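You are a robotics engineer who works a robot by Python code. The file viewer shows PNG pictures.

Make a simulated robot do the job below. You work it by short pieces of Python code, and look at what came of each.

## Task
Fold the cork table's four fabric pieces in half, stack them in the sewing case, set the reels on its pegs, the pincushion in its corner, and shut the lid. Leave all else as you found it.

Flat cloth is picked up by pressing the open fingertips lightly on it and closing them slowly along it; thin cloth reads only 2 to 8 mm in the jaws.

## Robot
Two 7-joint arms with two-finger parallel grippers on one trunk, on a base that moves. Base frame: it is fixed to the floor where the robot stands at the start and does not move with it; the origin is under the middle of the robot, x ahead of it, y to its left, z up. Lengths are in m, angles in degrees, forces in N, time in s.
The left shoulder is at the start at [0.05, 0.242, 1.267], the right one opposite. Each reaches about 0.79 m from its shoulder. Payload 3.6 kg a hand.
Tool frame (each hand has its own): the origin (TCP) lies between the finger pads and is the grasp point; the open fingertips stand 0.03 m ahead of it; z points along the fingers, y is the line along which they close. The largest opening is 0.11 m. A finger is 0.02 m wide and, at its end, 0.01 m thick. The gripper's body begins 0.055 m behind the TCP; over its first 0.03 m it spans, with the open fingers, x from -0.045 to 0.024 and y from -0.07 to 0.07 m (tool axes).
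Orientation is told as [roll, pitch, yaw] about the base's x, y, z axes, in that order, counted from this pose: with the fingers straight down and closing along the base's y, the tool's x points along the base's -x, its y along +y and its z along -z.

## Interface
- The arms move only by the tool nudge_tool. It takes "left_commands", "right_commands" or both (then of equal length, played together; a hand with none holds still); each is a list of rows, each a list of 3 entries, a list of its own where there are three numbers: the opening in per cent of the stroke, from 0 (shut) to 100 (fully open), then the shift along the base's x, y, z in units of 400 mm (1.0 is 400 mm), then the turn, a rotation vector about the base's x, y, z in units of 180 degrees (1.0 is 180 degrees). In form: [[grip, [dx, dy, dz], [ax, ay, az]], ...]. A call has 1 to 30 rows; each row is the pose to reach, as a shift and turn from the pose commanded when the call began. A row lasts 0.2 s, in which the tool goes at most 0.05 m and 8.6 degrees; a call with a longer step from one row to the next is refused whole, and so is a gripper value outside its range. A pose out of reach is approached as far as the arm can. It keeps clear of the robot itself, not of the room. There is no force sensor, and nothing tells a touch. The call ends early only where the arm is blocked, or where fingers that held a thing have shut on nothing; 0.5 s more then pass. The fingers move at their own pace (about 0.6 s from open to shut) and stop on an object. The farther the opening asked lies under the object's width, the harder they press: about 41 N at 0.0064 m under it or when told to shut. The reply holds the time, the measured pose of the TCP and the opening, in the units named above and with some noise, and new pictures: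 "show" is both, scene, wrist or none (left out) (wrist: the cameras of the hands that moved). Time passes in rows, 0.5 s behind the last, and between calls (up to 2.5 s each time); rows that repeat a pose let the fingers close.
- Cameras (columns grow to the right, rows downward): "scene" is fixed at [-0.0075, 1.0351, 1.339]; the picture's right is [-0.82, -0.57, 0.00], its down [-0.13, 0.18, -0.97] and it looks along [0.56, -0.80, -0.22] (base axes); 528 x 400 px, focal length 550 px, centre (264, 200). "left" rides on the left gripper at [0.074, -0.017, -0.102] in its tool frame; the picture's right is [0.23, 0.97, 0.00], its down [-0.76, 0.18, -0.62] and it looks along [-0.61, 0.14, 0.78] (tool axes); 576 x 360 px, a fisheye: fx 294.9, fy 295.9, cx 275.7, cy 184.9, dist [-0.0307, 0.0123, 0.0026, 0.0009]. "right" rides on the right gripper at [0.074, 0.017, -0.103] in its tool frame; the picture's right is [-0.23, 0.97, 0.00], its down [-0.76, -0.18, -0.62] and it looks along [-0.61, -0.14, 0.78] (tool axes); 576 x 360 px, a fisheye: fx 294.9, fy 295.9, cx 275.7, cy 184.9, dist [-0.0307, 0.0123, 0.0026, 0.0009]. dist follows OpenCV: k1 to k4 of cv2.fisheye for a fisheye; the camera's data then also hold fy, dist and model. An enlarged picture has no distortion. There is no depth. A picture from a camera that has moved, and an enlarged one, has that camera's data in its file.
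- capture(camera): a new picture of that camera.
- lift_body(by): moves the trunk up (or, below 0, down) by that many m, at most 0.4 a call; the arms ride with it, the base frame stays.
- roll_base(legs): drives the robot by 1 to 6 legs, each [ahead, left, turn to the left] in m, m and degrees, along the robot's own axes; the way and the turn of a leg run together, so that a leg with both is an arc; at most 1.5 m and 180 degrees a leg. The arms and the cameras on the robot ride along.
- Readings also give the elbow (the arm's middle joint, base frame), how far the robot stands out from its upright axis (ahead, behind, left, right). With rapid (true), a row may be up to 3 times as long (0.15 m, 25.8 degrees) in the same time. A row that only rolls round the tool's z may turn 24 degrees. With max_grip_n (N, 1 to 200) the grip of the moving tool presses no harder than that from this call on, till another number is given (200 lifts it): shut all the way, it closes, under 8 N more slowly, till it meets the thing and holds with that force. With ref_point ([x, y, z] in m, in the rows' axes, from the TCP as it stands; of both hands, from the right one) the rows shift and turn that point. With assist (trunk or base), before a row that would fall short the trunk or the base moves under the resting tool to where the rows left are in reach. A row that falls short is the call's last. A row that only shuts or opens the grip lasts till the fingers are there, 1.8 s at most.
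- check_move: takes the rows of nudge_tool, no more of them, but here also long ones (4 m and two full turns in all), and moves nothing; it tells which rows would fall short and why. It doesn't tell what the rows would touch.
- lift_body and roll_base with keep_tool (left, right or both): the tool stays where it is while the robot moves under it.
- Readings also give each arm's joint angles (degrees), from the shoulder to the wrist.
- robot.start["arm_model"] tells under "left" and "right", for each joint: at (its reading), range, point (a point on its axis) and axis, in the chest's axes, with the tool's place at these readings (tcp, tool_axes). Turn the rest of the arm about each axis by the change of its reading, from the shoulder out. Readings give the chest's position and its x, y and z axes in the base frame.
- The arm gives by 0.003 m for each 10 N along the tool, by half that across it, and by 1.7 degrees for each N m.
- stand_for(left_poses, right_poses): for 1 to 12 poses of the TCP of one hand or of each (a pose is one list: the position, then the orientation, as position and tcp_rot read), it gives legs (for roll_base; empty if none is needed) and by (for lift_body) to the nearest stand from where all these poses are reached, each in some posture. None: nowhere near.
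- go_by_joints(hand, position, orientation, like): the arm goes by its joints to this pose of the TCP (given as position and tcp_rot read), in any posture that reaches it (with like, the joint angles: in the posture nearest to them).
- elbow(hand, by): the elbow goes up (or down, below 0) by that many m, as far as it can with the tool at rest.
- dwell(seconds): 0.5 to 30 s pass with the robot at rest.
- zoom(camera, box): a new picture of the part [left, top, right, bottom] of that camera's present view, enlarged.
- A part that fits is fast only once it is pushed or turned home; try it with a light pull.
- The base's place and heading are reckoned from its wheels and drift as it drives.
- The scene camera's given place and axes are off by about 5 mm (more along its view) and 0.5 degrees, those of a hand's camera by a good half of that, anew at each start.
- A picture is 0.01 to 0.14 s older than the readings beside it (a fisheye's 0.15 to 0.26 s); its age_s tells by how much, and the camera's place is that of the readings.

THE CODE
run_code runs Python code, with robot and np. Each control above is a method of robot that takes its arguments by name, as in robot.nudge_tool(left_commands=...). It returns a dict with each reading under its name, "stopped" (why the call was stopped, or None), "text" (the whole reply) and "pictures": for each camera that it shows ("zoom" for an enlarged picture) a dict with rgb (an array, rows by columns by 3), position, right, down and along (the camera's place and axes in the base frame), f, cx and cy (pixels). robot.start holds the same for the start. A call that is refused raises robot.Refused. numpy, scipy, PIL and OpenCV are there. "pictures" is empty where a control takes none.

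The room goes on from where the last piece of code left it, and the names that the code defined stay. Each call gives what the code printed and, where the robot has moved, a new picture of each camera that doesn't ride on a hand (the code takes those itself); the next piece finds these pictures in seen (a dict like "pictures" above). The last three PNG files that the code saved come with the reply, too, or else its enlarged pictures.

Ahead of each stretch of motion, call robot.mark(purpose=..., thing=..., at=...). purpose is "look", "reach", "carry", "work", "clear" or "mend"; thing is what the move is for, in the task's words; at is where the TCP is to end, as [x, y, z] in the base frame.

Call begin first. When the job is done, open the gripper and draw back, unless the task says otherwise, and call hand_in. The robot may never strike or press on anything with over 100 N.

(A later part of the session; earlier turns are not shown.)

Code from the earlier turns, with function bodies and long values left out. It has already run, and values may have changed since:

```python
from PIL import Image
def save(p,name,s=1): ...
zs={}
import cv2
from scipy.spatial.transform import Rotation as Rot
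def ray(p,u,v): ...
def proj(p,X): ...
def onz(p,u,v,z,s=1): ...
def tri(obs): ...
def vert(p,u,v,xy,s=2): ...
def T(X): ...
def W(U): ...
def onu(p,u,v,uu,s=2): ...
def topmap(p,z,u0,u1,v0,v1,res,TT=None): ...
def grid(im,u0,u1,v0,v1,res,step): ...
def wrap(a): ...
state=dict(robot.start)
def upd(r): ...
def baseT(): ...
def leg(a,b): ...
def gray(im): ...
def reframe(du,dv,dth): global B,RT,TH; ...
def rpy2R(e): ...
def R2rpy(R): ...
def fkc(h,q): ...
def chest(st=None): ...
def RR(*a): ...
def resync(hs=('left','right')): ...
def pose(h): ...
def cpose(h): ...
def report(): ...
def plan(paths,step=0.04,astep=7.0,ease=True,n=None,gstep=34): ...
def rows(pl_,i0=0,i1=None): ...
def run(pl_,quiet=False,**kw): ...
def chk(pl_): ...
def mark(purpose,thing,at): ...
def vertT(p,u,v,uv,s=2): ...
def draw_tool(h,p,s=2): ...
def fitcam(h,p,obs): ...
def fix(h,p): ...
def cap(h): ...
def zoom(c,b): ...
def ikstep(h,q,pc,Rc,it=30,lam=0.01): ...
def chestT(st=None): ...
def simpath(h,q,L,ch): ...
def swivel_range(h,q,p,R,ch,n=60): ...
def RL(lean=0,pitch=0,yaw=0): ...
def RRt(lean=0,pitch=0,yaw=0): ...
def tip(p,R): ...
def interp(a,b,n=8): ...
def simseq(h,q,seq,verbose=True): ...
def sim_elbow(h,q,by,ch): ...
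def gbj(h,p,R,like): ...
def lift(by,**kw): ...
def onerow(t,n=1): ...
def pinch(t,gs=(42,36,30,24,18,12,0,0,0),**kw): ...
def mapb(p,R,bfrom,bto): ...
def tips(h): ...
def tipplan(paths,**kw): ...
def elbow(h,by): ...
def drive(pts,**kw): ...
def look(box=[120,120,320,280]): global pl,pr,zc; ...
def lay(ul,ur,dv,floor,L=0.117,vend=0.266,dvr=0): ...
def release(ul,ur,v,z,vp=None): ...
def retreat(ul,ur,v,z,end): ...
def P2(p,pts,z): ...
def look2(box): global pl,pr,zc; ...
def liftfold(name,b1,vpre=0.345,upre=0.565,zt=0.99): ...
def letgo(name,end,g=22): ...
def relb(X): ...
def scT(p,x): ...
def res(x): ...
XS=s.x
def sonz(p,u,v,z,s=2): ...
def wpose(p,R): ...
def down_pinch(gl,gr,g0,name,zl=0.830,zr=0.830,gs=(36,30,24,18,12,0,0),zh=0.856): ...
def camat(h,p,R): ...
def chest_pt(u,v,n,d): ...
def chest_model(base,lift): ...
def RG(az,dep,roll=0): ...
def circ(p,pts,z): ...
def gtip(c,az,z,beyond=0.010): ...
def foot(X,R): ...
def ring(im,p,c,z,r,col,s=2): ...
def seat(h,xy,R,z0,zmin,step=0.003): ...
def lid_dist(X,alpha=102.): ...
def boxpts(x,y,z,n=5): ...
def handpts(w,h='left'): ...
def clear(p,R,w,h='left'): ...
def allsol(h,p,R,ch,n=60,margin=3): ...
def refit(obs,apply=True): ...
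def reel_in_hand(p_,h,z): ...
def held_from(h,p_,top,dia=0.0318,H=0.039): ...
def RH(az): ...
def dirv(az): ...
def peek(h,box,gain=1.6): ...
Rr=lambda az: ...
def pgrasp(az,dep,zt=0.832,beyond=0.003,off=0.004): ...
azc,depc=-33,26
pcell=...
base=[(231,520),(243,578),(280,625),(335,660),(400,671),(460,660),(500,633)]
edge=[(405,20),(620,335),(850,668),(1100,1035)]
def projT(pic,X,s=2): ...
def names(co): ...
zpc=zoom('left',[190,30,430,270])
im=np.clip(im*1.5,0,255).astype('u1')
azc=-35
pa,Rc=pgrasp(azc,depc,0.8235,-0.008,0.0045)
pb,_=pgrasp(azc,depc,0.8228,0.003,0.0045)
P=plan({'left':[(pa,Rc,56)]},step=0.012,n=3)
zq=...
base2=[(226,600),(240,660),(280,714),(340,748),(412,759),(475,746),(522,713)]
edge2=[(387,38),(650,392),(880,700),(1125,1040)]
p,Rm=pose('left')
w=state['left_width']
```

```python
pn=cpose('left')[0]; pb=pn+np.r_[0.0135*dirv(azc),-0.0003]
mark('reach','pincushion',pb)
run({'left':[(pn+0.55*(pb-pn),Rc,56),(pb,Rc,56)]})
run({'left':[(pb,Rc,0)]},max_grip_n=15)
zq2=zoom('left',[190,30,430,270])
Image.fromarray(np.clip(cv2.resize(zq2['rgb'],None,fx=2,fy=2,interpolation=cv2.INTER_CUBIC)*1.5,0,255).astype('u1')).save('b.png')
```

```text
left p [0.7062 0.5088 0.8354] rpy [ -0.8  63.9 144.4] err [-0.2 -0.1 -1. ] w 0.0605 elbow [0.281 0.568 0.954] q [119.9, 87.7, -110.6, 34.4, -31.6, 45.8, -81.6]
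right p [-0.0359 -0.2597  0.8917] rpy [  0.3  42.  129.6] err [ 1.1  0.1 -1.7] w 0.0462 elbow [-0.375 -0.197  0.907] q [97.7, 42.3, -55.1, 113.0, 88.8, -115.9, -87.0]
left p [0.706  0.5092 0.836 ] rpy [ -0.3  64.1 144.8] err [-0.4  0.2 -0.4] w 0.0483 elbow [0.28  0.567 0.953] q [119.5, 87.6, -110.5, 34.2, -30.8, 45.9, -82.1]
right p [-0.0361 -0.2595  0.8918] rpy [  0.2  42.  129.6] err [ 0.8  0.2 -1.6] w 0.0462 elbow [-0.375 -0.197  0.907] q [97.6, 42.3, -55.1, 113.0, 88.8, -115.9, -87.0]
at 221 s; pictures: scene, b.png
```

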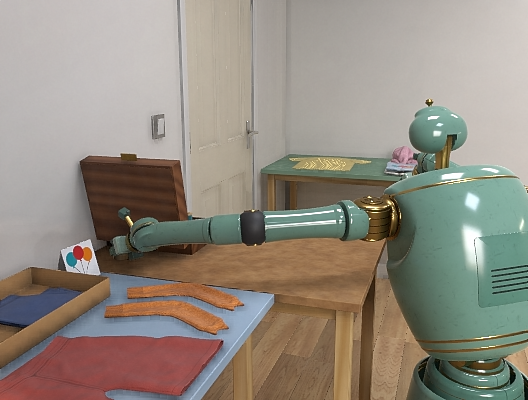

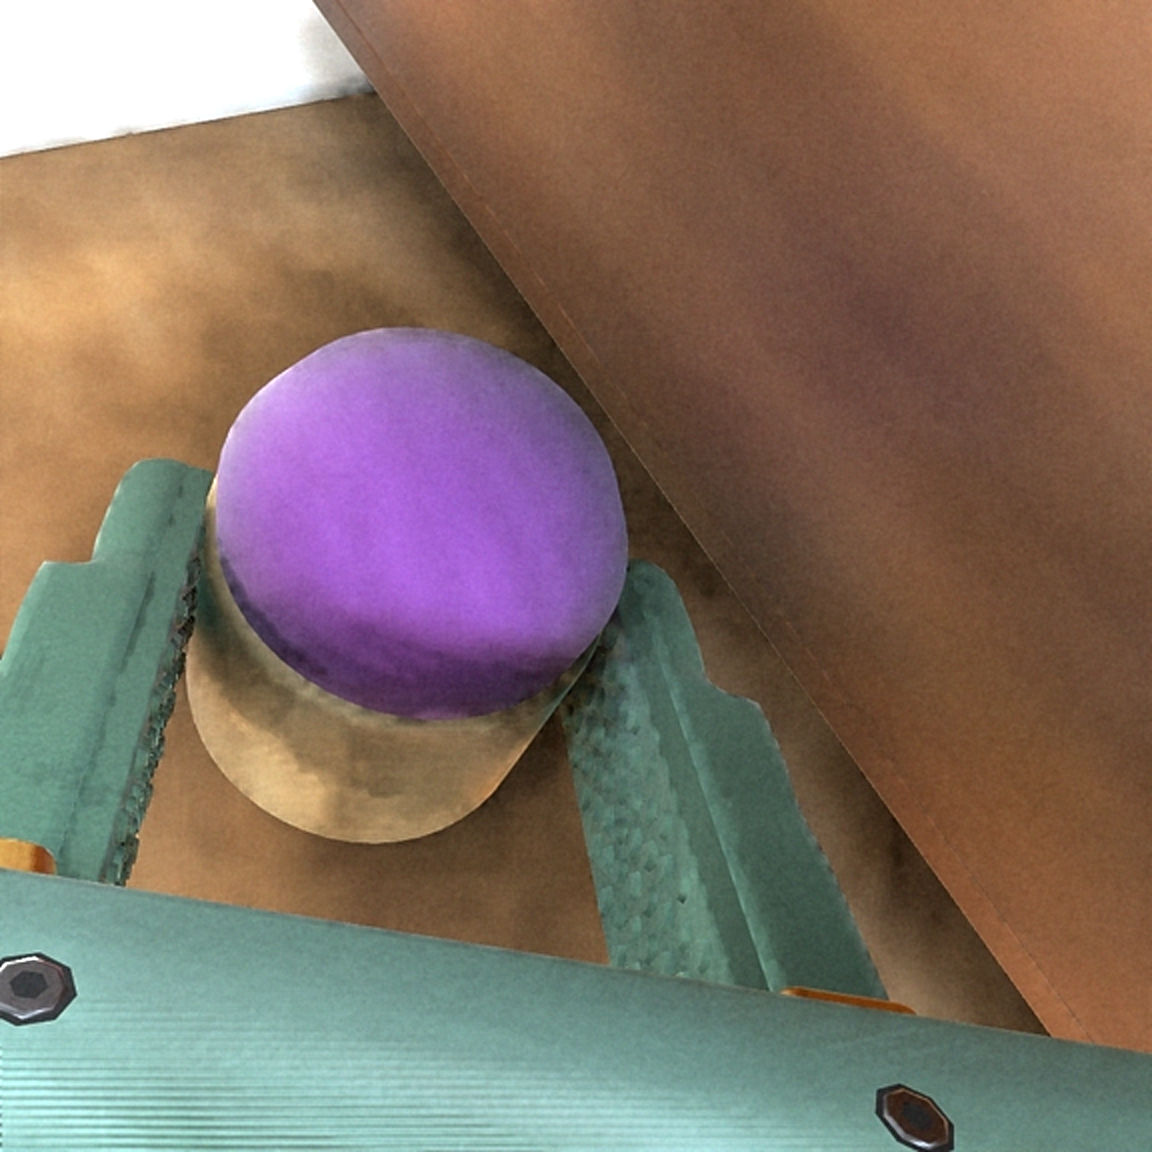

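```python
base3=[(187,675),(200,738),(240,795),(305,832),(375,843),(440,831),(490,797)]
p,Rm=pose('left')
for z in (0.798,0.800,0.802): 
    c_,d_=circ(zq2,base3,z); print(z,c_,d_,Rm.T@(np.r_[c_,z]-p),'beyond',(tips('left')[:2]-c_)@dirv(azc))
c_,d_=circ(zq2,base3,0.800); held=Rm.T@(np.r_[c_,0.800]-p); f0=p+Rm@held; print(held,f0)
Rp=lambda az:RG(az,26)
cell=np.array([0.574,0.1775])
for azf in (-20,-30,-40):
    wp=[(f0+[-0.022,0.017,0.012],-34),((0.62,0.548,0.832),-25),((0.51,0.54,0.855),-14),((0.475,0.47,0.868),-12),((0.475,0.37,0.875),-16),((0.51,0.25,0.875),azf+6),((*(cell-0.03*dirv(azf)),0.862),azf)]
    P=plan({'left':[(foot(X,Rp(a)),Rp(a),0) for X,a in wp]},step=0.038)
    L=P['left']+[(foot((*cell,0.858),Rp(azf)),Rp(azf),0),(foot((*cell,0.827),Rp(azf)),Rp(azf),0)]
    S=simpath('left',state['left_joint angles'],L,chestT())
    print('azf',azf)
    for (p_,R_,g),(qq,e,el) in zip(L,S):
        f=p_+R_@held; cl=clear(p_,R_,0.05)
        print(f.round(3),'pin-lid',round(float(lid_dist(np.array([f+[0,0,.035],f+[0,0,.02]])).min()-0.025),3),min(v[0] for v in cl.values()),qq.round(),el.round(2),round(e,4))
```

```text
0.798 [0.7256 0.4947] 0.050697349412959704 [-0.0235  0.0007  0.0385] beyond 0.002585378079617784
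0.8 [0.7248 0.4956] 0.05001270242723227 [-0.0222  0.0005  0.0366] beyond 0.0037469083186013985
0.802 [0.724  0.4965] 0.04932805544149916 [-0.0209  0.0002  0.0347] beyond 0.004908438557599329
[-0.0222  0.0005  0.0366] [0.7248 0.4956 0.8   ]
azf -20
[0.712 0.506 0.808] pin-lid 0.022 0.0156 [ 124.   93. -108.   42.  -42.   44.  -75.] [0.27 0.59 0.95] 0.0
[0.687 0.522 0.817] pin-lid 0.036 0.0288 [ 124.  102. -101.   56.  -58.   40.  -61.] [0.23 0.63 0.95] 0.0
[0.653 0.54  0.825] pin-lid 0.051 0.0435 [117. 111. -94.  71. -67.  34. -45.] [0.2  0.66 0.95] 0.0
[0.619 0.548 0.832] pin-lid 0.058 0.0488 [109. 119. -90.  84. -75.  27. -28.] [0.16 0.68 0.97] 0.0
[0.58  0.548 0.84 ] pin-lid 0.056 0.0474 [ 96. 127. -86.  97. -85.  17.  -4.] [0.13 0.7  1.01] 0.0002
[0.541 0.545 0.848] pin-lid 0.052 0.0432 [  93.  134.  -85.  109. -116.   16.   31.] [0.09 0.7  1.03] 0.0
[0.511 0.54  0.855] pin-lid 0.053 0.049 [ 100.  138.  -85.  118. -131.   28.   39.] [0.06 0.71 1.01] 0.0
[0.489 0.517 0.861] pin-lid 0.046 0.0553 [ 103.  139.  -84.  125. -139.   37.   44.] [0.06 0.72 1.  ] 0.0001
[0.475 0.477 0.867] pin-lid 0.043 0.0618 [ 104.  136.  -81.  132. -149.   48.   50.] [0.07 0.71 1.  ] 0.0001
[0.475 0.441 0.871] pin-lid 0.043 0.0521 [ 104.  131.  -79.  134. -153.   55.   52.] [0.1  0.71 1.  ] 0.0
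[0.475 0.402 0.874] pin-lid 0.045 0.0512 [ 102.  125.  -76.  135. -157.   61.   54.] [0.13 0.7  1.  ] 0.0
[0.475 0.365 0.875] pin-lid 0.061 0.0555 [ 101.  118.  -74.  136. -160.   68.   55.] [0.16 0.68 1.  ] 0.0
[0.481 0.328 0.875] pin-lid 0.083 0.074 [  97.  110.  -69.  134. -164.   76.   56.] [0.2  0.65 0.99] 0.0074
[0.493 0.292 0.875] pin-lid 0.108 0.0976 [  87.  102.  -59.  131. -164.   83.   56.] [0.24 0.62 0.99] 0.0292
[0.507 0.258 0.875] pin-lid 0.136 0.1239 [  79.   93.  -49.  126. -164.   90.   51.] [0.27 0.59 0.97] 0.0556
[0.522 0.224 0.872] pin-lid 0.165 0.1433 [  88.   86.  -57.  120. -164.   89.   47.] [0.28 0.56 0.95] 0.0636
[0.537 0.2   0.866] pin-lid 0.186 0.151 [ 100.   83.  -70.  115. -164.   84.   48.] [0.29 0.54 0.95] 0.0542
[0.546 0.188 0.862] pin-lid 0.198 0.1562 [ 110.   81.  -81.  112. -164.   80.   50.] [0.3  0.54 0.96] 0.044
[0.574 0.178 0.858] pin-lid 0.207 0.1573 [ 116.   78.  -90.  104. -164.   74.   51.] [0.3  0.52 0.96] 0.0267
[0.574 0.178 0.827] pin-lid 0.205 0.151 [ 122.   78. -102.  104. -164.   70.   60.] [0.3  0.52 0.97] 0.0402
azf -30
[0.712 0.506 0.808] pin-lid 0.022 0.0155 [ 124.   93. -108.   42.  -42.   44.  -75.] [0.27 0.59 0.95] 0.0
[0.687 0.522 0.817] pin-lid 0.036 0.0286 [ 124.  102. -101.   56.  -57.   40.  -61.] [0.23 0.63 0.95] 0.0
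[0.654 0.539 0.825] pin-lid 0.051 0.0433 [118. 111. -95.  70. -67.  34. -45.] [0.2  0.66 0.95] 0.0
[0.62  0.548 0.832] pin-lid 0.058 0.0489 [109. 119. -90.  83. -75.  27. -29.] [0.16 0.68 0.97] 0.0
[0.582 0.548 0.84 ] pin-lid 0.056 0.0476 [ 97. 127. -86.  96. -85.  17.  -5.] [0.13 0.7  1.01] 0.0001
[0.543 0.545 0.847] pin-lid 0.052 0.0433 [  92.  134.  -85.  108. -115.   15.   31.] [0.09 0.7  1.03] 0.0
[0.512 0.541 0.854] pin-lid 0.052 0.0485 [ 100.  138.  -85.  117. -130.   27.   39.] [0.07 0.71 1.01] 0.0
[0.49  0.519 0.861] pin-lid 0.047 0.0547 [ 103.  140.  -84.  125. -139.   36.   43.] [0.06 0.72 1.  ] 0.0001
[0.476 0.48  0.867] pin-lid 0.043 0.0628 [ 104.  137.  -81.  132. -148.   48.   49.] [0.07 0.71 1.  ] 0.0001
[0.475 0.444 0.871] pin-lid 0.043 0.0524 [ 104.  132.  -79.  134. -153.   55.   52.] [0.1  0.71 1.  ] 0.0
[0.475 0.406 0.874] pin-lid 0.044 0.0512 [ 103.  126.  -76.  135. -156.   61.   54.] [0.13 0.7  1.  ] 0.0
[0.475 0.368 0.875] pin-lid 0.059 0.0541 [ 101.  119.  -74.  136. -160.   67.   55.] [0.16 0.68 1.  ] 0.0
[0.48  0.331 0.875] pin-lid 0.081 0.0721 [ 100.  113.  -72.  134. -162.   70.   54.] [0.19 0.66 0.99] 0.0
[0.492 0.294 0.875] pin-lid 0.107 0.0957 [  99.  105.  -70.  130. -163.   72.   53.] [0.22 0.64 0.98] 0.0
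[0.506 0.259 0.875] pin-lid 0.135 0.1165 [  98.   99.  -69.  125. -163.   73.   50.] [0.25 0.61 0.98] 0.0
[0.522 0.227 0.872] pin-lid 0.163 0.1252 [  98.   93.  -68.  120. -162.   70.   48.] [0.27 0.59 0.97] 0.0
[0.539 0.204 0.866] pin-lid 0.182 0.1327 [  98.   89.  -69.  114. -161.   66.   46.] [0.28 0.57 0.96] 0.0
[0.548 0.192 0.862] pin-lid 0.193 0.1368 [  97.   86.  -69.  111. -160.   64.   45.] [0.28 0.56 0.96] 0.0
[0.574 0.178 0.858] pin-lid 0.207 0.1387 [  98.   82.  -69.  103. -158.   61.   43.] [0.29 0.54 0.95] 0.0
[0.574 0.178 0.827] pin-lid 0.205 0.1328 [  94.   82.  -71.  103. -162.   57.   49.] [0.29 0.54 0.95] 0.0
azf -40
[0.712 0.506 0.808] pin-lid 0.022 0.0155 [ 124.   93. -108.   42.  -42.   44.  -75.] [0.27 0.59 0.95] 0.0
[0.687 0.522 0.817] pin-lid 0.036 0.0285 [ 124.  102. -101.   56.  -57.   40.  -61.] [0.23 0.63 0.95] 0.0
[0.655 0.539 0.825] pin-lid 0.051 0.0431 [118. 111. -95.  70. -67.  34. -46.] [0.2  0.66 0.95] 0.0
[0.621 0.548 0.832] pin-lid 0.058 0.0489 [109. 119. -90.  83. -74.  27. -29.] [0.16 0.68 0.97] 0.0
[0.583 0.548 0.84 ] pin-lid 0.056 0.0476 [ 97. 126. -86.  96. -84.  18.  -6.] [0.13 0.7  1.01] 0.0001
[0.544 0.545 0.847] pin-lid 0.052 0.0434 [  91.  133.  -85.  108. -114.   15.   31.] [0.1  0.7  1.04] 0.0
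[0.513 0.541 0.854] pin-lid 0.052 0.0482 [ 100.  138.  -85.  117. -130.   27.   39.] [0.07 0.71 1.01] 0.0
[0.491 0.521 0.861] pin-lid 0.047 0.0542 [ 103.  140.  -84.  124. -138.   35.   43.] [0.06 0.72 1.01] 0.0001
[0.476 0.482 0.867] pin-lid 0.043 0.0636 [ 104.  137.  -82.  131. -148.   47.   49.] [0.07 0.71 1.  ] 0.0001
[0.475 0.446 0.87 ] pin-lid 0.043 0.0527 [ 104.  132.  -79.  134. -153.   54.   52.] [0.1  0.71 1.  ] 0.0
[0.475 0.408 0.874] pin-lid 0.044 0.0513 [ 103.  126.  -77.  135. -156.   60.   54.] [0.13 0.7  1.  ] 0.0
[0.475 0.371 0.875] pin-lid 0.057 0.0533 [ 101.  120.  -74.  136. -160.   66.   55.] [0.16 0.68 1.  ] 0.0
[0.479 0.333 0.875] pin-lid 0.08 0.0709 [ 101.  115.  -73.  134. -158.   65.   53.] [0.18 0.67 0.99] 0.0
[0.491 0.295 0.875] pin-lid 0.106 0.0932 [ 100.  109.  -72.  129. -155.   61.   50.] [0.21 0.65 0.99] 0.0
[0.506 0.26  0.875] pin-lid 0.134 0.1024 [ 100.  103.  -71.  123. -151.   57.   45.] [0.23 0.63 0.98] 0.0
[0.523 0.229 0.872] pin-lid 0.161 0.1092 [  99.   97.  -71.  117. -148.   53.   41.] [0.25 0.61 0.97] 0.0
[0.541 0.207 0.866] pin-lid 0.179 0.1121 [  99.   93.  -71.  111. -145.   50.   38.] [0.27 0.59 0.97] 0.0
[0.551 0.197 0.862] pin-lid 0.189 0.1118 [  99.   90.  -71.  107. -143.   48.   35.] [0.27 0.58 0.96] 0.0
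[0.574 0.178 0.858] pin-lid 0.207 0.1194 [  99.   85.  -71.  100. -142.   47.   32.] [0.29 0.56 0.96] 0.0
[0.574 0.178 0.827] pin-lid 0.205 0.1132 [  96.   85.  -73.  100. -146.   42.   39.] [0.29 0.56 0.95] 0.0
at 221 s; pictures: none, as the robot has not moved
```

```python
azf=-42
wp=[(f0+[-0.020,0.016,0.012],-34),((0.62,0.548,0.832),-26),((0.51,0.54,0.855),-18),((0.475,0.47,0.868),-19),((0.475,0.37,0.875),-25),((0.505,0.26,0.872),-37),((*(cell-0.035*dirv(azf)),0.860),azf)]
P=plan({'left':[(foot(X,Rp(a)),Rp(a),0) for X,a in wp]},step=0.036)
P['left'].insert(0,(cpose('left')[0]+[-0.003,0.003,0.004],Rc,0))
L=P['left']+[(foot((*cell,0.856),Rp(azf)),Rp(azf),0),(foot((*cell,0.827),Rp(azf)),Rp(azf),0)]
S=simpath('left',state['left_joint angles'],L,chestT())
for (p_,R_,g),(qq,e,el) in zip(L,S):
    f=p_+R_@held; cl=clear(p_,R_,0.05)
    print(f.round(3),'pin-lid',round(float(lid_dist(np.array([f+[0,0,.035],f+[0,0,.02]])).min()-0.025),3),min(v[0] for v in cl.values()),qq.round(),el.round(2),round(e,4))
if chk({'left':L}):
    P['left'].append(P['left'][-1])
    mark('carry','pincushion',L[-1][0]); run(P)
    pl=cap('left'); save(pl,'a.png',2)
    zq3=zoom('left',[170,10,430,270]); save(zq3,'b.png',2)
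```

```text
[0.722 0.498 0.804] pin-lid 0.015 0.0085 [ 121.   88. -110.   35.  -34.   47.  -81.] [0.28 0.57 0.95] 0.0
[0.713 0.506 0.808] pin-lid 0.022 0.0148 [ 124.   93. -108.   41.  -41.   44.  -75.] [0.27 0.59 0.95] 0.0
[0.691 0.52  0.817] pin-lid 0.034 0.0271 [ 124.  101. -102.   54.  -56.   41.  -63.] [0.24 0.62 0.95] 0.0
[0.66  0.537 0.824] pin-lid 0.049 0.0413 [119. 109. -95.  67. -65.  36. -49.] [0.2  0.66 0.95] 0.0002
[0.628 0.547 0.83 ] pin-lid 0.058 0.0495 [113. 117. -92.  79. -71.  31. -36.] [0.17 0.68 0.96] 0.0001
[0.594 0.548 0.837] pin-lid 0.057 0.0485 [105. 124. -88.  91. -78.  24. -21.] [0.14 0.69 0.98] 0.0
[0.557 0.546 0.844] pin-lid 0.054 0.0451 [ 94. 131. -86. 102. -86.  15.  -1.] [0.11 0.7  1.02] 0.0001
[0.524 0.543 0.851] pin-lid 0.051 0.0459 [  90.  137.  -85.  111. -111.   13.   29.] [0.08 0.7  1.05] 0.0
[0.501 0.534 0.858] pin-lid 0.052 0.0539 [  96.  140.  -84.  118. -121.   21.   34.] [0.06 0.71 1.03] 0.0001
[0.482 0.503 0.864] pin-lid 0.044 0.0611 [ 100.  140.  -83.  125. -131.   30.   39.] [0.05 0.71 1.02] 0.0001
[0.475 0.467 0.868] pin-lid 0.043 0.0547 [ 102.  137.  -81.  130. -139.   38.   43.] [0.07 0.71 1.01] 0.0001
[0.475 0.432 0.872] pin-lid 0.043 0.0477 [ 102.  133.  -79.  131. -142.   42.   45.] [0.09 0.71 1.  ] 0.0
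[0.475 0.397 0.874] pin-lid 0.046 0.0466 [ 102.  128.  -77.  132. -145.   47.   47.] [0.12 0.7  1.  ] 0.0
[0.475 0.362 0.875] pin-lid 0.062 0.0539 [ 101.  123.  -75.  133. -148.   50.   48.] [0.14 0.69 1.  ] 0.0
[0.481 0.327 0.875] pin-lid 0.084 0.0732 [ 100.  117.  -74.  131. -148.   51.   47.] [0.17 0.68 0.99] 0.0
[0.492 0.292 0.873] pin-lid 0.108 0.0903 [  99.  111.  -72.  127. -147.   50.   45.] [0.2  0.66 0.99] 0.0
[0.505 0.26  0.872] pin-lid 0.134 0.0947 [  98.  105.  -71.  122. -144.   49.   42.] [0.22 0.64 0.98] 0.0
[0.522 0.231 0.868] pin-lid 0.158 0.1023 [  98.   99.  -70.  116. -143.   47.   39.] [0.25 0.61 0.97] 0.0
[0.538 0.211 0.863] pin-lid 0.175 0.1051 [  97.   94.  -70.  111. -141.   46.   35.] [0.26 0.6  0.97] 0.0
[0.548 0.201 0.86 ] pin-lid 0.184 0.1054 [  97.   92.  -70.  108. -139.   44.   33.] [0.27 0.59 0.96] 0.0
[0.574 0.178 0.856] pin-lid 0.207 0.1158 [  97.   86.  -70.  100. -138.   44.   29.] [0.29 0.56 0.95] 0.0
[0.574 0.178 0.827] pin-lid 0.205 0.1099 [  94.   86.  -72.  100. -142.   40.   36.] [0.29 0.56 0.95] 0.0
22 rows: every row is in reach
left p [0.5309 0.2163 0.8951] rpy [ -0.4  64.2 137.5] err [-0.2 -0.5 -0.9] w 0.0483 elbow [0.268 0.587 0.964] q [100.1, 92.0, -73.3, 107.8, -140.0, 44.2, 33.6]
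right p [-0.0359 -0.2595  0.8919] rpy [  0.3  42.  129.6] err [ 1.   0.2 -1.5] w 0.0462 elbow [-0.375 -0.197  0.907] q [97.6, 42.3, -55.1, 113.0, 88.8, -115.9, -87.1]
at 225 s; pictures: scene, a.png, b.png
```

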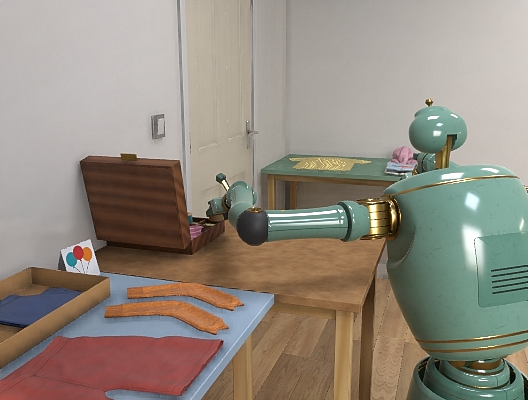

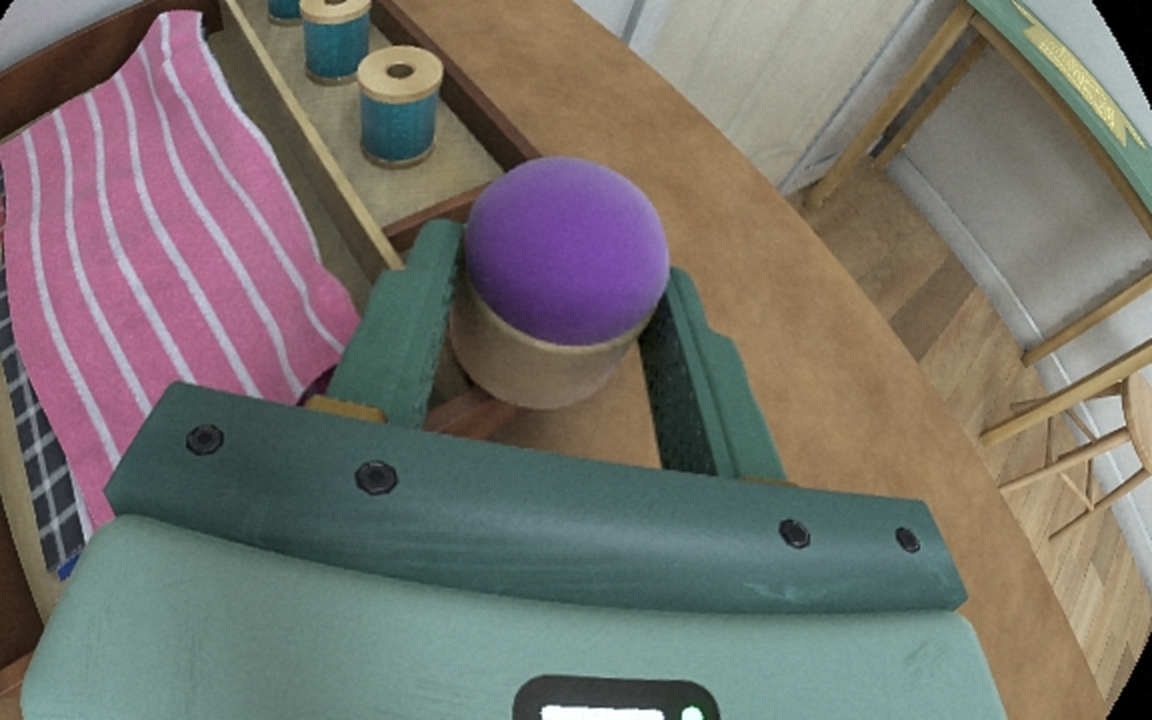

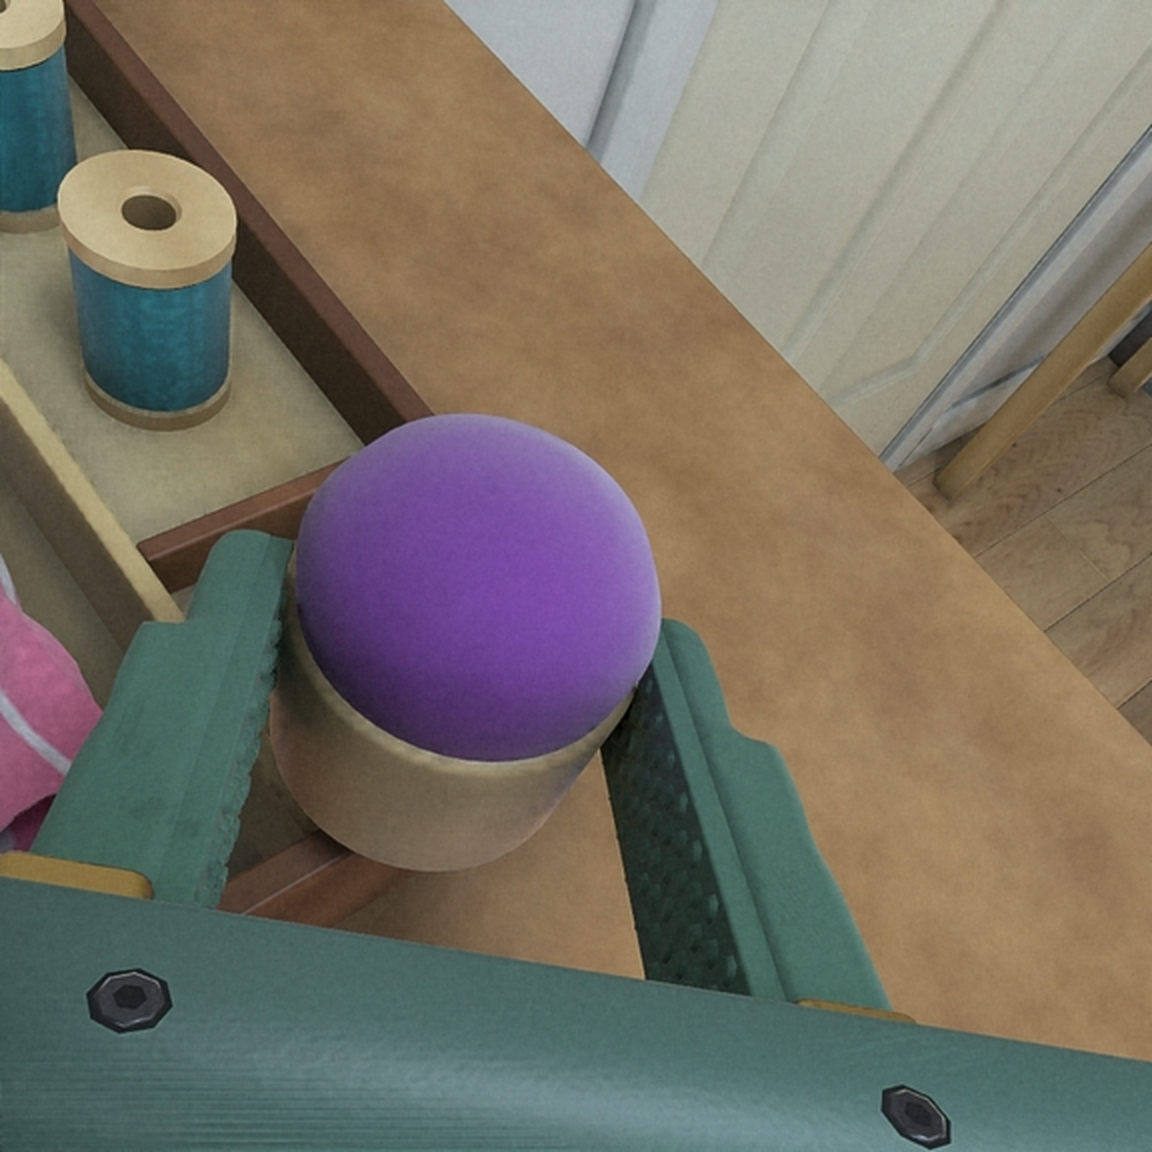

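```python
topr=[(58,203),(78,165),(135,150),(200,172),(237,222),(220,255),(165,268),(92,247)]
for z in (0.860,0.863,0.866,0.869): print('reel top',z,circ(zq3,topr,z))
botr=[(85,385),(103,412),(130,426),(162,431),(200,424),(226,403)]
for z in (0.821,0.824,0.827): print('reel bot',z,circ(zq3,botr,z))
for z in (0.838,0.841,0.844):
    print(z,'crosswall near-top edge',P2(zq3,[(150,563),(315,484)],z).round(4).tolist(),'divider inner',P2(zq3,[(8,362),(135,543),(185,617)],z).round(4).tolist())
    print('   front inner',P2(zq3,[(240,215),(405,415)],z).round(4).tolist(),'left wall inner',P2(zq3,[(228,885),(318,832)],z).round(4).tolist(),'outer',P2(zq3,[(247,912),(352,853)],z).round(4).tolist())
p,Rm=pose('left'); f=p+Rm@held; print('foot pred',f)
b4=[(271,720),(285,778),(325,830),(380,861),(440,871),(500,858),(545,822)]
for z in (f[2]-0.003,f[2],f[2]+0.003): print('pin bottom',z,circ(zq3,b4,z))
r4=[(298,605),(318,675),(370,728),(440,756),(500,761),(560,746),(612,708)]
for z in (f[2]+0.032,f[2]+0.035,f[2]+0.038): print('pin rim',z,circ(zq3,r4,z))
r3=[(218,540),(238,615),(290,675),(360,709),(435,719),(510,707),(575,668)]
for z in (0.832,0.835,0.838): print('pin rim at grasp',z,circ(zq2,r3,z))
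```

```text
reel top 0.86 (array([0.6721, 0.18  ]), np.float64(0.03414560123763382))
reel top 0.863 (array([0.6685, 0.1819]), np.float64(0.03343960760333863))
reel top 0.866 (array([0.6648, 0.1837]), np.float64(0.03273361396907943))
reel top 0.869 (array([0.6612, 0.1856]), np.float64(0.03202762033483086))
reel bot 0.821 (array([0.6685, 0.1823]), np.float64(0.033154609300266924))
reel bot 0.824 (array([0.6657, 0.1837]), np.float64(0.03261432670250778))
reel bot 0.827 (array([0.6629, 0.1851]), np.float64(0.03207404410461673))
0.838 crosswall near-top edge [[0.6115, 0.2154], [0.6139, 0.1763]] divider inner [[0.6681, 0.2155], [0.6169, 0.2155], [0.5978, 0.2159]]
   front inner [[0.6895, 0.148], [0.6216, 0.1479]] left wall inner [[0.5479, 0.2368], [0.5481, 0.2186]] outer [[0.5421, 0.2366], [0.5417, 0.2157]]
0.841 crosswall near-top edge [[0.6095, 0.2164], [0.6118, 0.178]] divider inner [[0.665, 0.2165], [0.6148, 0.2165], [0.596, 0.2168]]
   front inner [[0.6861, 0.1502], [0.6193, 0.1501]] left wall inner [[0.5469, 0.2374], [0.5472, 0.2195]] outer [[0.5413, 0.2372], [0.5409, 0.2167]]
0.844 crosswall near-top edge [[0.6074, 0.2173], [0.6097, 0.1797]] divider inner [[0.6619, 0.2174], [0.6126, 0.2175], [0.5942, 0.2178]]
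   front inner [[0.6826, 0.1524], [0.6171, 0.1523]] left wall inner [[0.546, 0.238], [0.5463, 0.2204]] outer [[0.5405, 0.2378], [0.5401, 0.2176]]
foot pred [0.5479 0.2004 0.8591]
pin bottom 0.8561404232115374 (array([0.549 , 0.1984]), np.float64(0.05100250564088906))
pin bottom 0.8591404232115374 (array([0.5479, 0.1999]), np.float64(0.04997530282647058))
pin bottom 0.8621404232115374 (array([0.5469, 0.2013]), np.float64(0.04894810001206845))
pin rim 0.8911404232115374 (array([0.5488, 0.1991]), np.float64(0.04709526861755629))
pin rim 0.8941404232115374 (array([0.5474, 0.201 ]), np.float64(0.04585543555923985))
pin rim 0.8971404232115374 (array([0.546 , 0.2029]), np.float64(0.0446156025009551))
pin rim at grasp 0.832 (array([0.7261, 0.4938]), np.float64(0.04851032847893604))
pin rim at grasp 0.835 (array([0.7245, 0.4955]), np.float64(0.04723483490538521))
pin rim at grasp 0.838 (array([0.7229, 0.4972]), np.float64(0.04595934133176229))
at 225 s; pictures: none, as the robot has not moved
```

```python
cell=np.array([0.5772,0.1860]); Rf=Rp(azf)
mark('carry','pincushion',foot((*cell,0.829),Rf))
P={'left':[(foot(X,Rf),Rf,0) for X in [(0.560,0.195,0.860),(0.574,0.1875,0.857),(*cell,0.851),(*cell,0.842),(*cell,0.835)]]}
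run(P)
e=(pose('left')[0]-cpose('left')[0])*1000
if e[2]<0.5: print(seat('left',cell,Rf,0.832,0.8255))
pl=cap('left'); save(pl,'a.png',2)
zq4=zoom('left',[170,10,430,270]); save(zq4,'b.png',2)
```

```text
left p [0.56   0.2014 0.8697] rpy [ -0.4  64.2 137.6] err [-0.3 -0.5 -1.3] w 0.0483 elbow [0.283 0.564 0.955] q [97.1, 87.0, -73.7, 99.7, -139.9, 38.9, 34.0]
right p [-0.0359 -0.2597  0.8917] rpy [  0.3  42.  129.6] err [ 1.1  0.1 -1.7] w 0.0462 elbow [-0.375 -0.197  0.907] q [97.6, 42.3, -55.1, 113.0, 88.8, -115.9, -87.1]
0.832 [ 0.2 -0.5 -1.7]
0.829 [-0.5 -0.3  0.1]
0.826 [-0.5 -0.3  2.9]
(0.826, array([-0.5481, -0.298 ,  2.8604]))
at 228 s; pictures: scene, a.png, b.png
```

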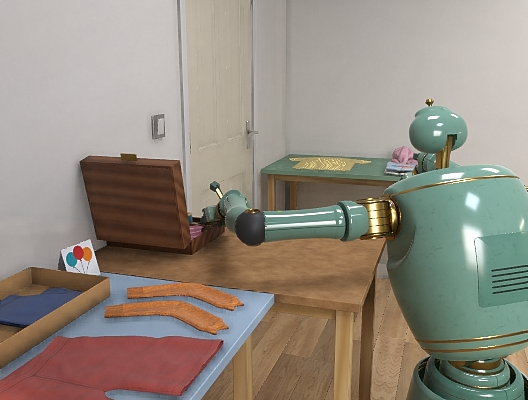

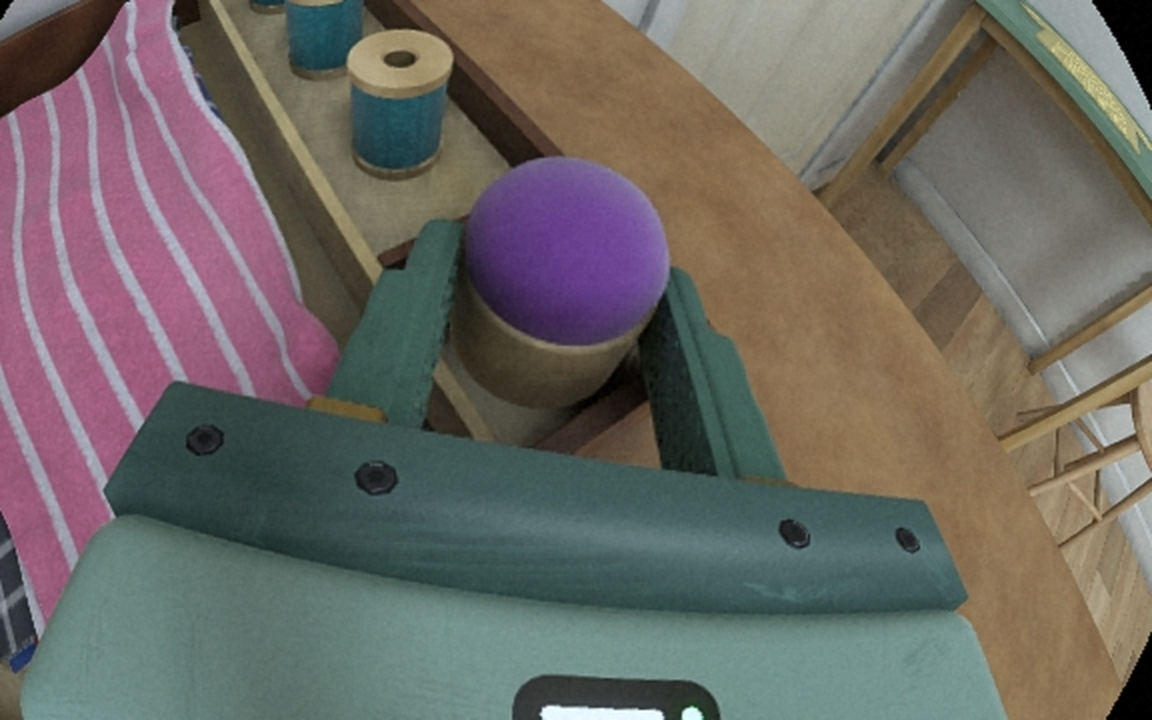

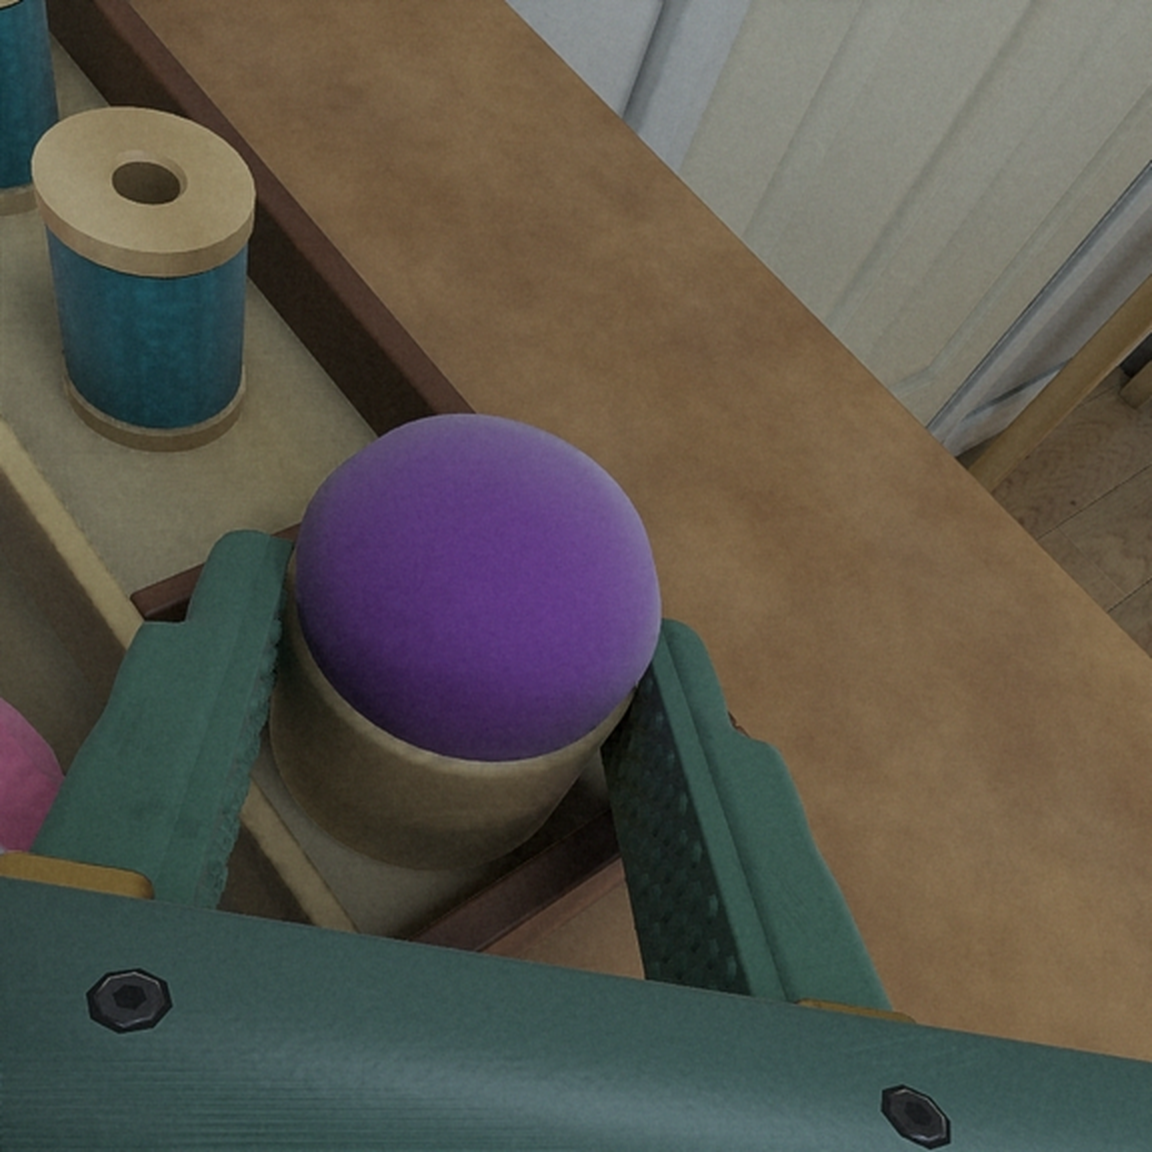

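```python
z1=zoom('scene',[70,140,200,270]); save(z1,'a.png',2)
z2=zoom('scene',[105,135,195,185]); save(z2,'b.png',2)
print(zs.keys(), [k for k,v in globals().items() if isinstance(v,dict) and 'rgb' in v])
```

```text
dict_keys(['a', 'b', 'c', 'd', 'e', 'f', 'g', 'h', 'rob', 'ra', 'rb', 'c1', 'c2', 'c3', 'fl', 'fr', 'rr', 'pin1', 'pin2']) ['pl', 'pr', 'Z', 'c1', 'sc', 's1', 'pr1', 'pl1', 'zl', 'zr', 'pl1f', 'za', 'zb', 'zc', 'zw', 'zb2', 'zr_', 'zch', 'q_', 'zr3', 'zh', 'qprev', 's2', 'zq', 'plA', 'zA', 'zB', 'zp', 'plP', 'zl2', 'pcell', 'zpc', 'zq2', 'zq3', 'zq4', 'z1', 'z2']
at 228 s; pictures: a.png, b.png
```

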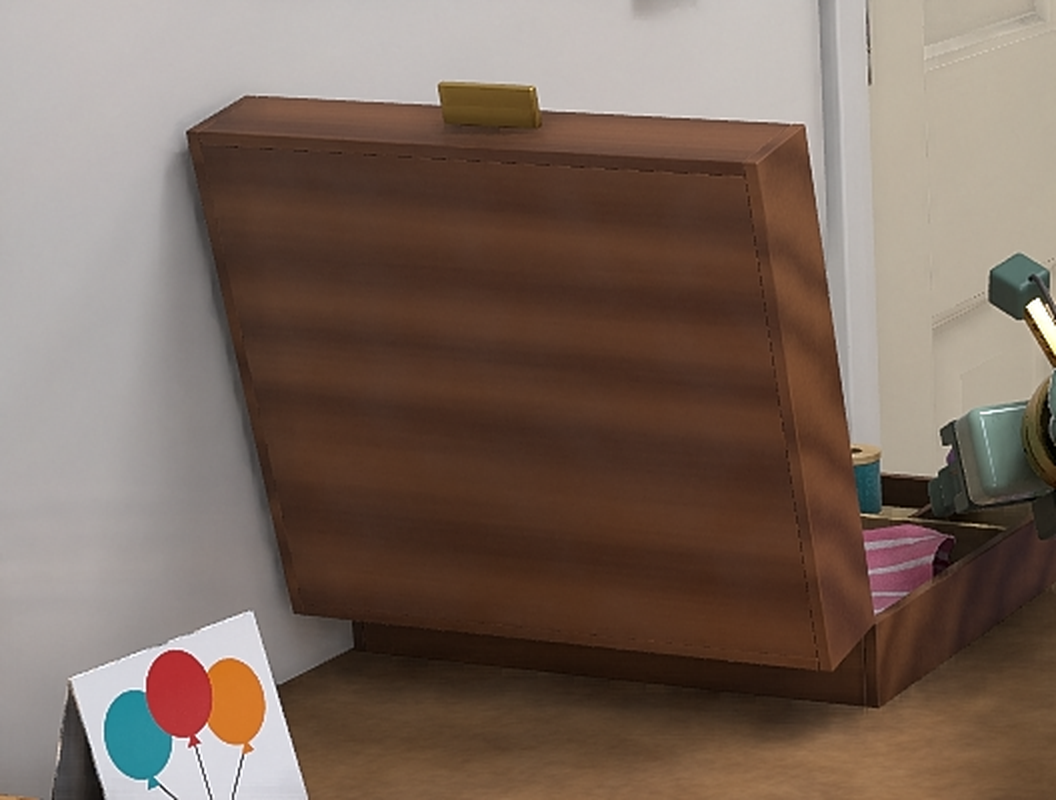

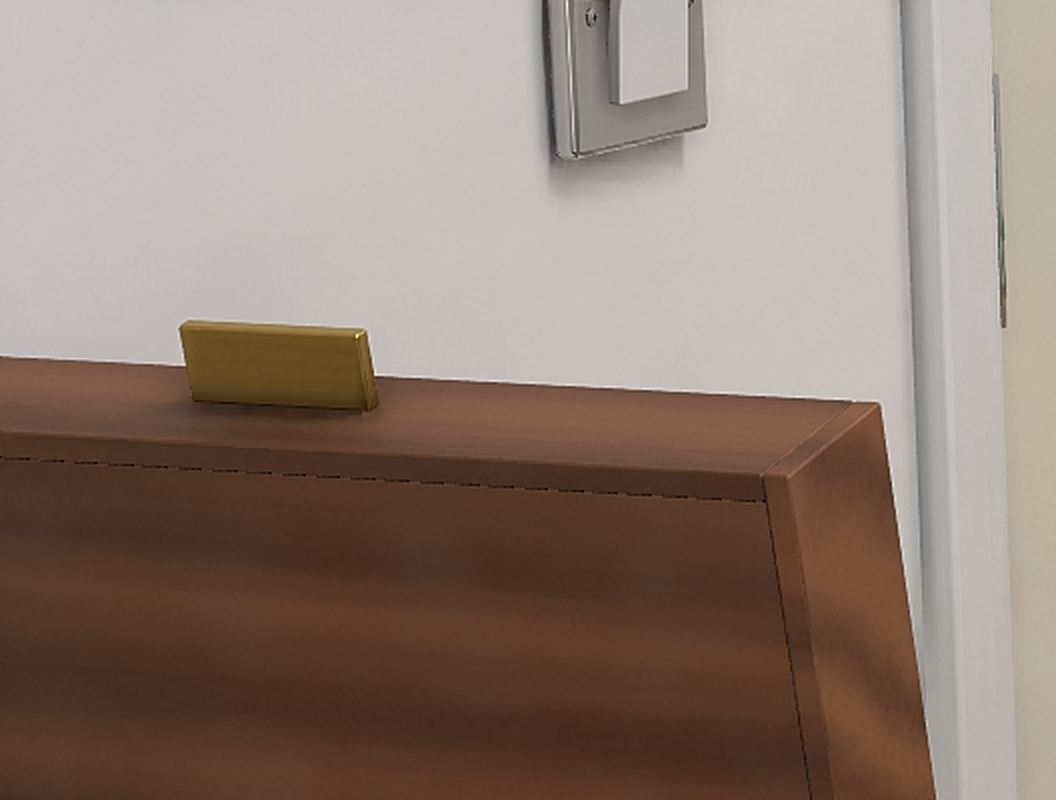

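```python
sz=scT(z1,XS)
def onu_sc(pic,u,v,U,s=2):
    o,d=ray(pic,(u+.5)/s-.5,(v+.5)/s-.5); return o+d*(U-o[0])/d[0]
for nm,(u_,v_) in dict(top_rim=(805,125),top_outer=(756,165),bot_outer=(833,669),hinge=(876,621),base_bot=(878,707)).items():
    print(nm,onu_sc(sz,u_,v_,0.540).round(4),onu_sc(sz,u_,v_,0.545).round(4))
print('hinge from hand cam',P2(pcell,[(204,321)],0.845),P2(pcell,[(828,292)],0.845),'lid outer bottom',P2(pcell,[(110,337)],0.834))
HV,HZ,U0=0.408,0.844,0.540
def e12(al):
    a=np.radians(al); return np.array([0,-np.cos(a),np.sin(a)]),np.array([0,np.sin(a),np.cos(a)])
def fork(al,th=30,psi=0,d=0.018,w=0.08,r=0.19,db=0.):
    e1,e2=e12(al); U=np.array([1.,0,0]); t=np.radians(th); s=np.radians(psi)
    f=np.cos(t)*U-np.sin(t)*e2; n=np.sin(t)*U+np.cos(t)*e2
    z=np.cos(s)*f-np.sin(s)*e1; x=np.cos(s)*e1+np.sin(s)*f
    E=np.array([U0,HV,HZ])+r*e1+db*e2
    return E+d*z+w/2*n-0.03*z,np.c_[x,np.cross(z,x),z]
pnow,Rnow=cpose('left'); ch=chestT()
for psi0,psi1,th1 in [(20,0,35),(20,-12,35),(20,-25,35),(10,-20,40)]:
    pA,RA=fork(102,30,psi0,-0.035)
    way=[(pnow+[-0.012,0.011,0.02],Rnow),(np.array([0.485,0.29,0.95]),RG(-32,24)),(np.array([0.46,0.45,1.02]),RA),(pA,RA)]
    way+=[fork(al,np.interp(al,[0,102],[th1,30]),np.interp(al,[0,102],[psi1,psi0])) for al in (102,90,75,60,45,30,15,4)]
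    q_=np.array(state['left_joint angles']); prev=(pnow,Rnow); print('---',psi0,psi1,th1)
    for wv in way:
        S=simpath('left',q_,interp(prev,wv),ch); q_=S[-1][0]; prev=wv
        print(wv[0].round(3),q_.round(),S[-1][2].round(2),round(max(s[1] for s in S),4))
```

```text
top_rim [0.54   0.465  1.0984] [0.545  0.4552 1.0967]
top_outer [0.54   0.5136 1.088 ] [0.545  0.5042 1.0862]
bot_outer [0.54   0.4574 0.8355] [0.545  0.4476 0.8319]
hinge [0.54   0.4097 0.845 ] [0.545  0.3995 0.8415]
base_bot [0.54   0.4107 0.8012] [0.545  0.4006 0.7973]
hinge from hand cam [[0.5426 0.4062]] [[0.5402 0.1483]] lid outer bottom [[0.5438 0.458 ]]
--- 20 0 35
[0.548 0.213 0.882] [  98.   90.  -73.  103. -139.   41.   33.] [0.27 0.58 0.96] 0.0001
[0.485 0.29  0.95 ] [ 102.  106.  -67.  124. -145.   58.   40.] [0.22 0.64 0.98] 0.0
[0.46 0.45 1.02] [ 112.  134.  -68.  122. -104.   36.   18.] [0.08 0.71 0.98] 0.0
[0.507 0.516 1.038] [115. 130. -67. 103. -85.  43. -11.] [0.1  0.71 0.97] 0.0
[0.55  0.488 1.025] [113. 122. -69.  98. -88.  39.  -7.] [0.14 0.69 0.97] 0.0001
[0.551 0.448 1.038] [ 103.  119.  -60.  101. -102.   43.   -1.] [0.16 0.68 1.  ] 0.0001
[0.551 0.397 1.041] [  91.  113.  -48.  103. -118.   52.    1.] [0.19 0.66 1.02] 0.0002
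[0.551 0.347 1.031] [  79.  105.  -35.  105. -132.   65.   -4.] [0.23 0.63 1.02] 0.0
[0.552 0.301 1.008] [  67.   91.  -17.  105. -152.   86.  -21.] [0.27 0.58 0.98] 0.0
[0.552 0.262 0.974] [  94.   82.  -46.  104. -164.   97.  -33.] [0.29 0.54 0.96] 0.0091
[0.553 0.234 0.932] [ 132.   78.  -97.  102. -164.   95.  -32.] [0.3  0.52 0.99] 0.0108
[0.553 0.221 0.897] [ 142.   73. -117.  100. -164.   93.  -31.] [0.31 0.5  1.  ] 0.0051
--- 20 -12 35
[0.548 0.213 0.882] [  98.   90.  -73.  103. -139.   41.   33.] [0.27 0.58 0.96] 0.0001
[0.485 0.29  0.95 ] [ 102.  106.  -67.  124. -145.   58.   40.] [0.22 0.64 0.98] 0.0
[0.46 0.45 1.02] [ 112.  134.  -68.  122. -104.   36.   18.] [0.08 0.71 0.98] 0.0
[0.507 0.516 1.038] [115. 130. -67. 103. -85.  43. -11.] [0.1  0.71 0.97] 0.0
[0.55  0.488 1.025] [113. 122. -69.  98. -88.  39.  -7.] [0.14 0.69 0.97] 0.0001
[0.55  0.448 1.037] [ 104.  119.  -62.  101. -102.   41.    0.] [0.16 0.68 1.  ] 0.0001
[0.551 0.397 1.04 ] [  94.  114.  -52.  105. -119.   47.    4.] [0.19 0.66 1.01] 0.0002
[0.551 0.347 1.03 ] [  86.  107.  -43.  106. -132.   57.   -0.] [0.22 0.64 1.01] 0.0002
[0.552 0.302 1.007] [  78.   98.  -35.  107. -144.   68.  -10.] [0.25 0.61 1.  ] 0.0002
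[0.552 0.264 0.973] [  76.   88.  -32.  107. -156.   80.  -25.] [0.28 0.57 0.96] 0.0002
[0.553 0.236 0.931] [  78.   81.  -37.  105. -164.   86.  -37.] [0.29 0.54 0.94] 0.0021
[0.553 0.223 0.897] [  94.   80.  -60.  104. -164.   85.  -40.] [0.3  0.53 0.95] 0.0057
--- 20 -25 35
[0.548 0.213 0.882] [  98.   90.  -73.  103. -139.   41.   33.] [0.27 0.58 0.96] 0.0001
[0.485 0.29  0.95 ] [ 102.  106.  -67.  124. -145.   58.   40.] [0.22 0.64 0.98] 0.0
[0.46 0.45 1.02] [ 112.  134.  -68.  122. -104.   36.   18.] [0.08 0.71 0.98] 0.0
[0.507 0.516 1.038] [115. 130. -67. 103. -85.  43. -11.] [0.1  0.71 0.97] 0.0
[0.55  0.488 1.025] [113. 122. -69.  98. -88.  39.  -7.] [0.14 0.69 0.97] 0.0001
[0.55  0.448 1.037] [ 105.  119.  -63.  102. -103.   38.    2.] [0.16 0.68 0.99] 0.0001
[0.551 0.397 1.04 ] [  98.  114.  -56.  106. -120.   42.    7.] [0.18 0.67 1.01] 0.0002
[0.551 0.348 1.029] [  92.  108.  -51.  108. -133.   48.    4.] [0.21 0.65 1.01] 0.0001
[0.552 0.303 1.006] [  86.  102.  -48.  109. -142.   54.   -3.] [0.24 0.62 1.  ] 0.0001
[0.552 0.265 0.972] [  83.   95.  -46.  108. -148.   58.  -14.] [0.26 0.6  0.98] 0.0001
[0.553 0.238 0.93 ] [  80.   90.  -47.  106. -150.   61.  -26.] [0.27 0.58 0.96] 0.0001
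[0.554 0.226 0.896] [  79.   86.  -49.  104. -151.   62.  -35.] [0.28 0.56 0.95] 0.0
--- 10 -20 40
[0.548 0.213 0.882] [  98.   90.  -73.  103. -139.   41.   33.] [0.27 0.58 0.96] 0.0001
[0.485 0.29  0.95 ] [ 102.  106.  -67.  124. -145.   58.   40.] [0.22 0.64 0.98] 0.0
[0.46 0.45 1.02] [ 113.  136.  -75.  125. -123.   22.   40.] [0.07 0.72 0.97] 0.0
[0.505 0.515 1.027] [113. 134. -75. 108. -76.  21.  -8.] [0.08 0.71 0.97] 0.0002
[0.55  0.488 1.023] [108. 126. -74. 102. -79.  16.  -2.] [0.13 0.7  0.99] 0.0001
[0.551 0.448 1.035] [ 92. 125. -64. 104. -99.  13.  16.] [0.14 0.69 1.03] 0.0001
[0.551 0.397 1.038] [  87.  120.  -56.  106. -118.   23.   20.] [0.16 0.67 1.04] 0.0002
[0.553 0.348 1.028] [  78.  114.  -46.  107. -127.   32.   14.] [0.19 0.65 1.04] 0.0002
[0.554 0.303 1.005] [  67.  108.  -35.  107. -133.   41.    3.] [0.22 0.62 1.04] 0.0002
[0.555 0.265 0.972] [  53.  100.  -20.  105. -138.   53.  -13.] [0.26 0.6  1.01] 0.0002
[0.556 0.238 0.93 ] [  54.   81.  -12.  103. -152.   75.  -41.] [0.28 0.56 0.93] 0.0001
[0.557 0.225 0.895] [  61.   76.  -20.  101. -157.   81.  -51.] [0.29 0.54 0.91] 0.0001
at 228 s; pictures: none, as the robot has not moved
```

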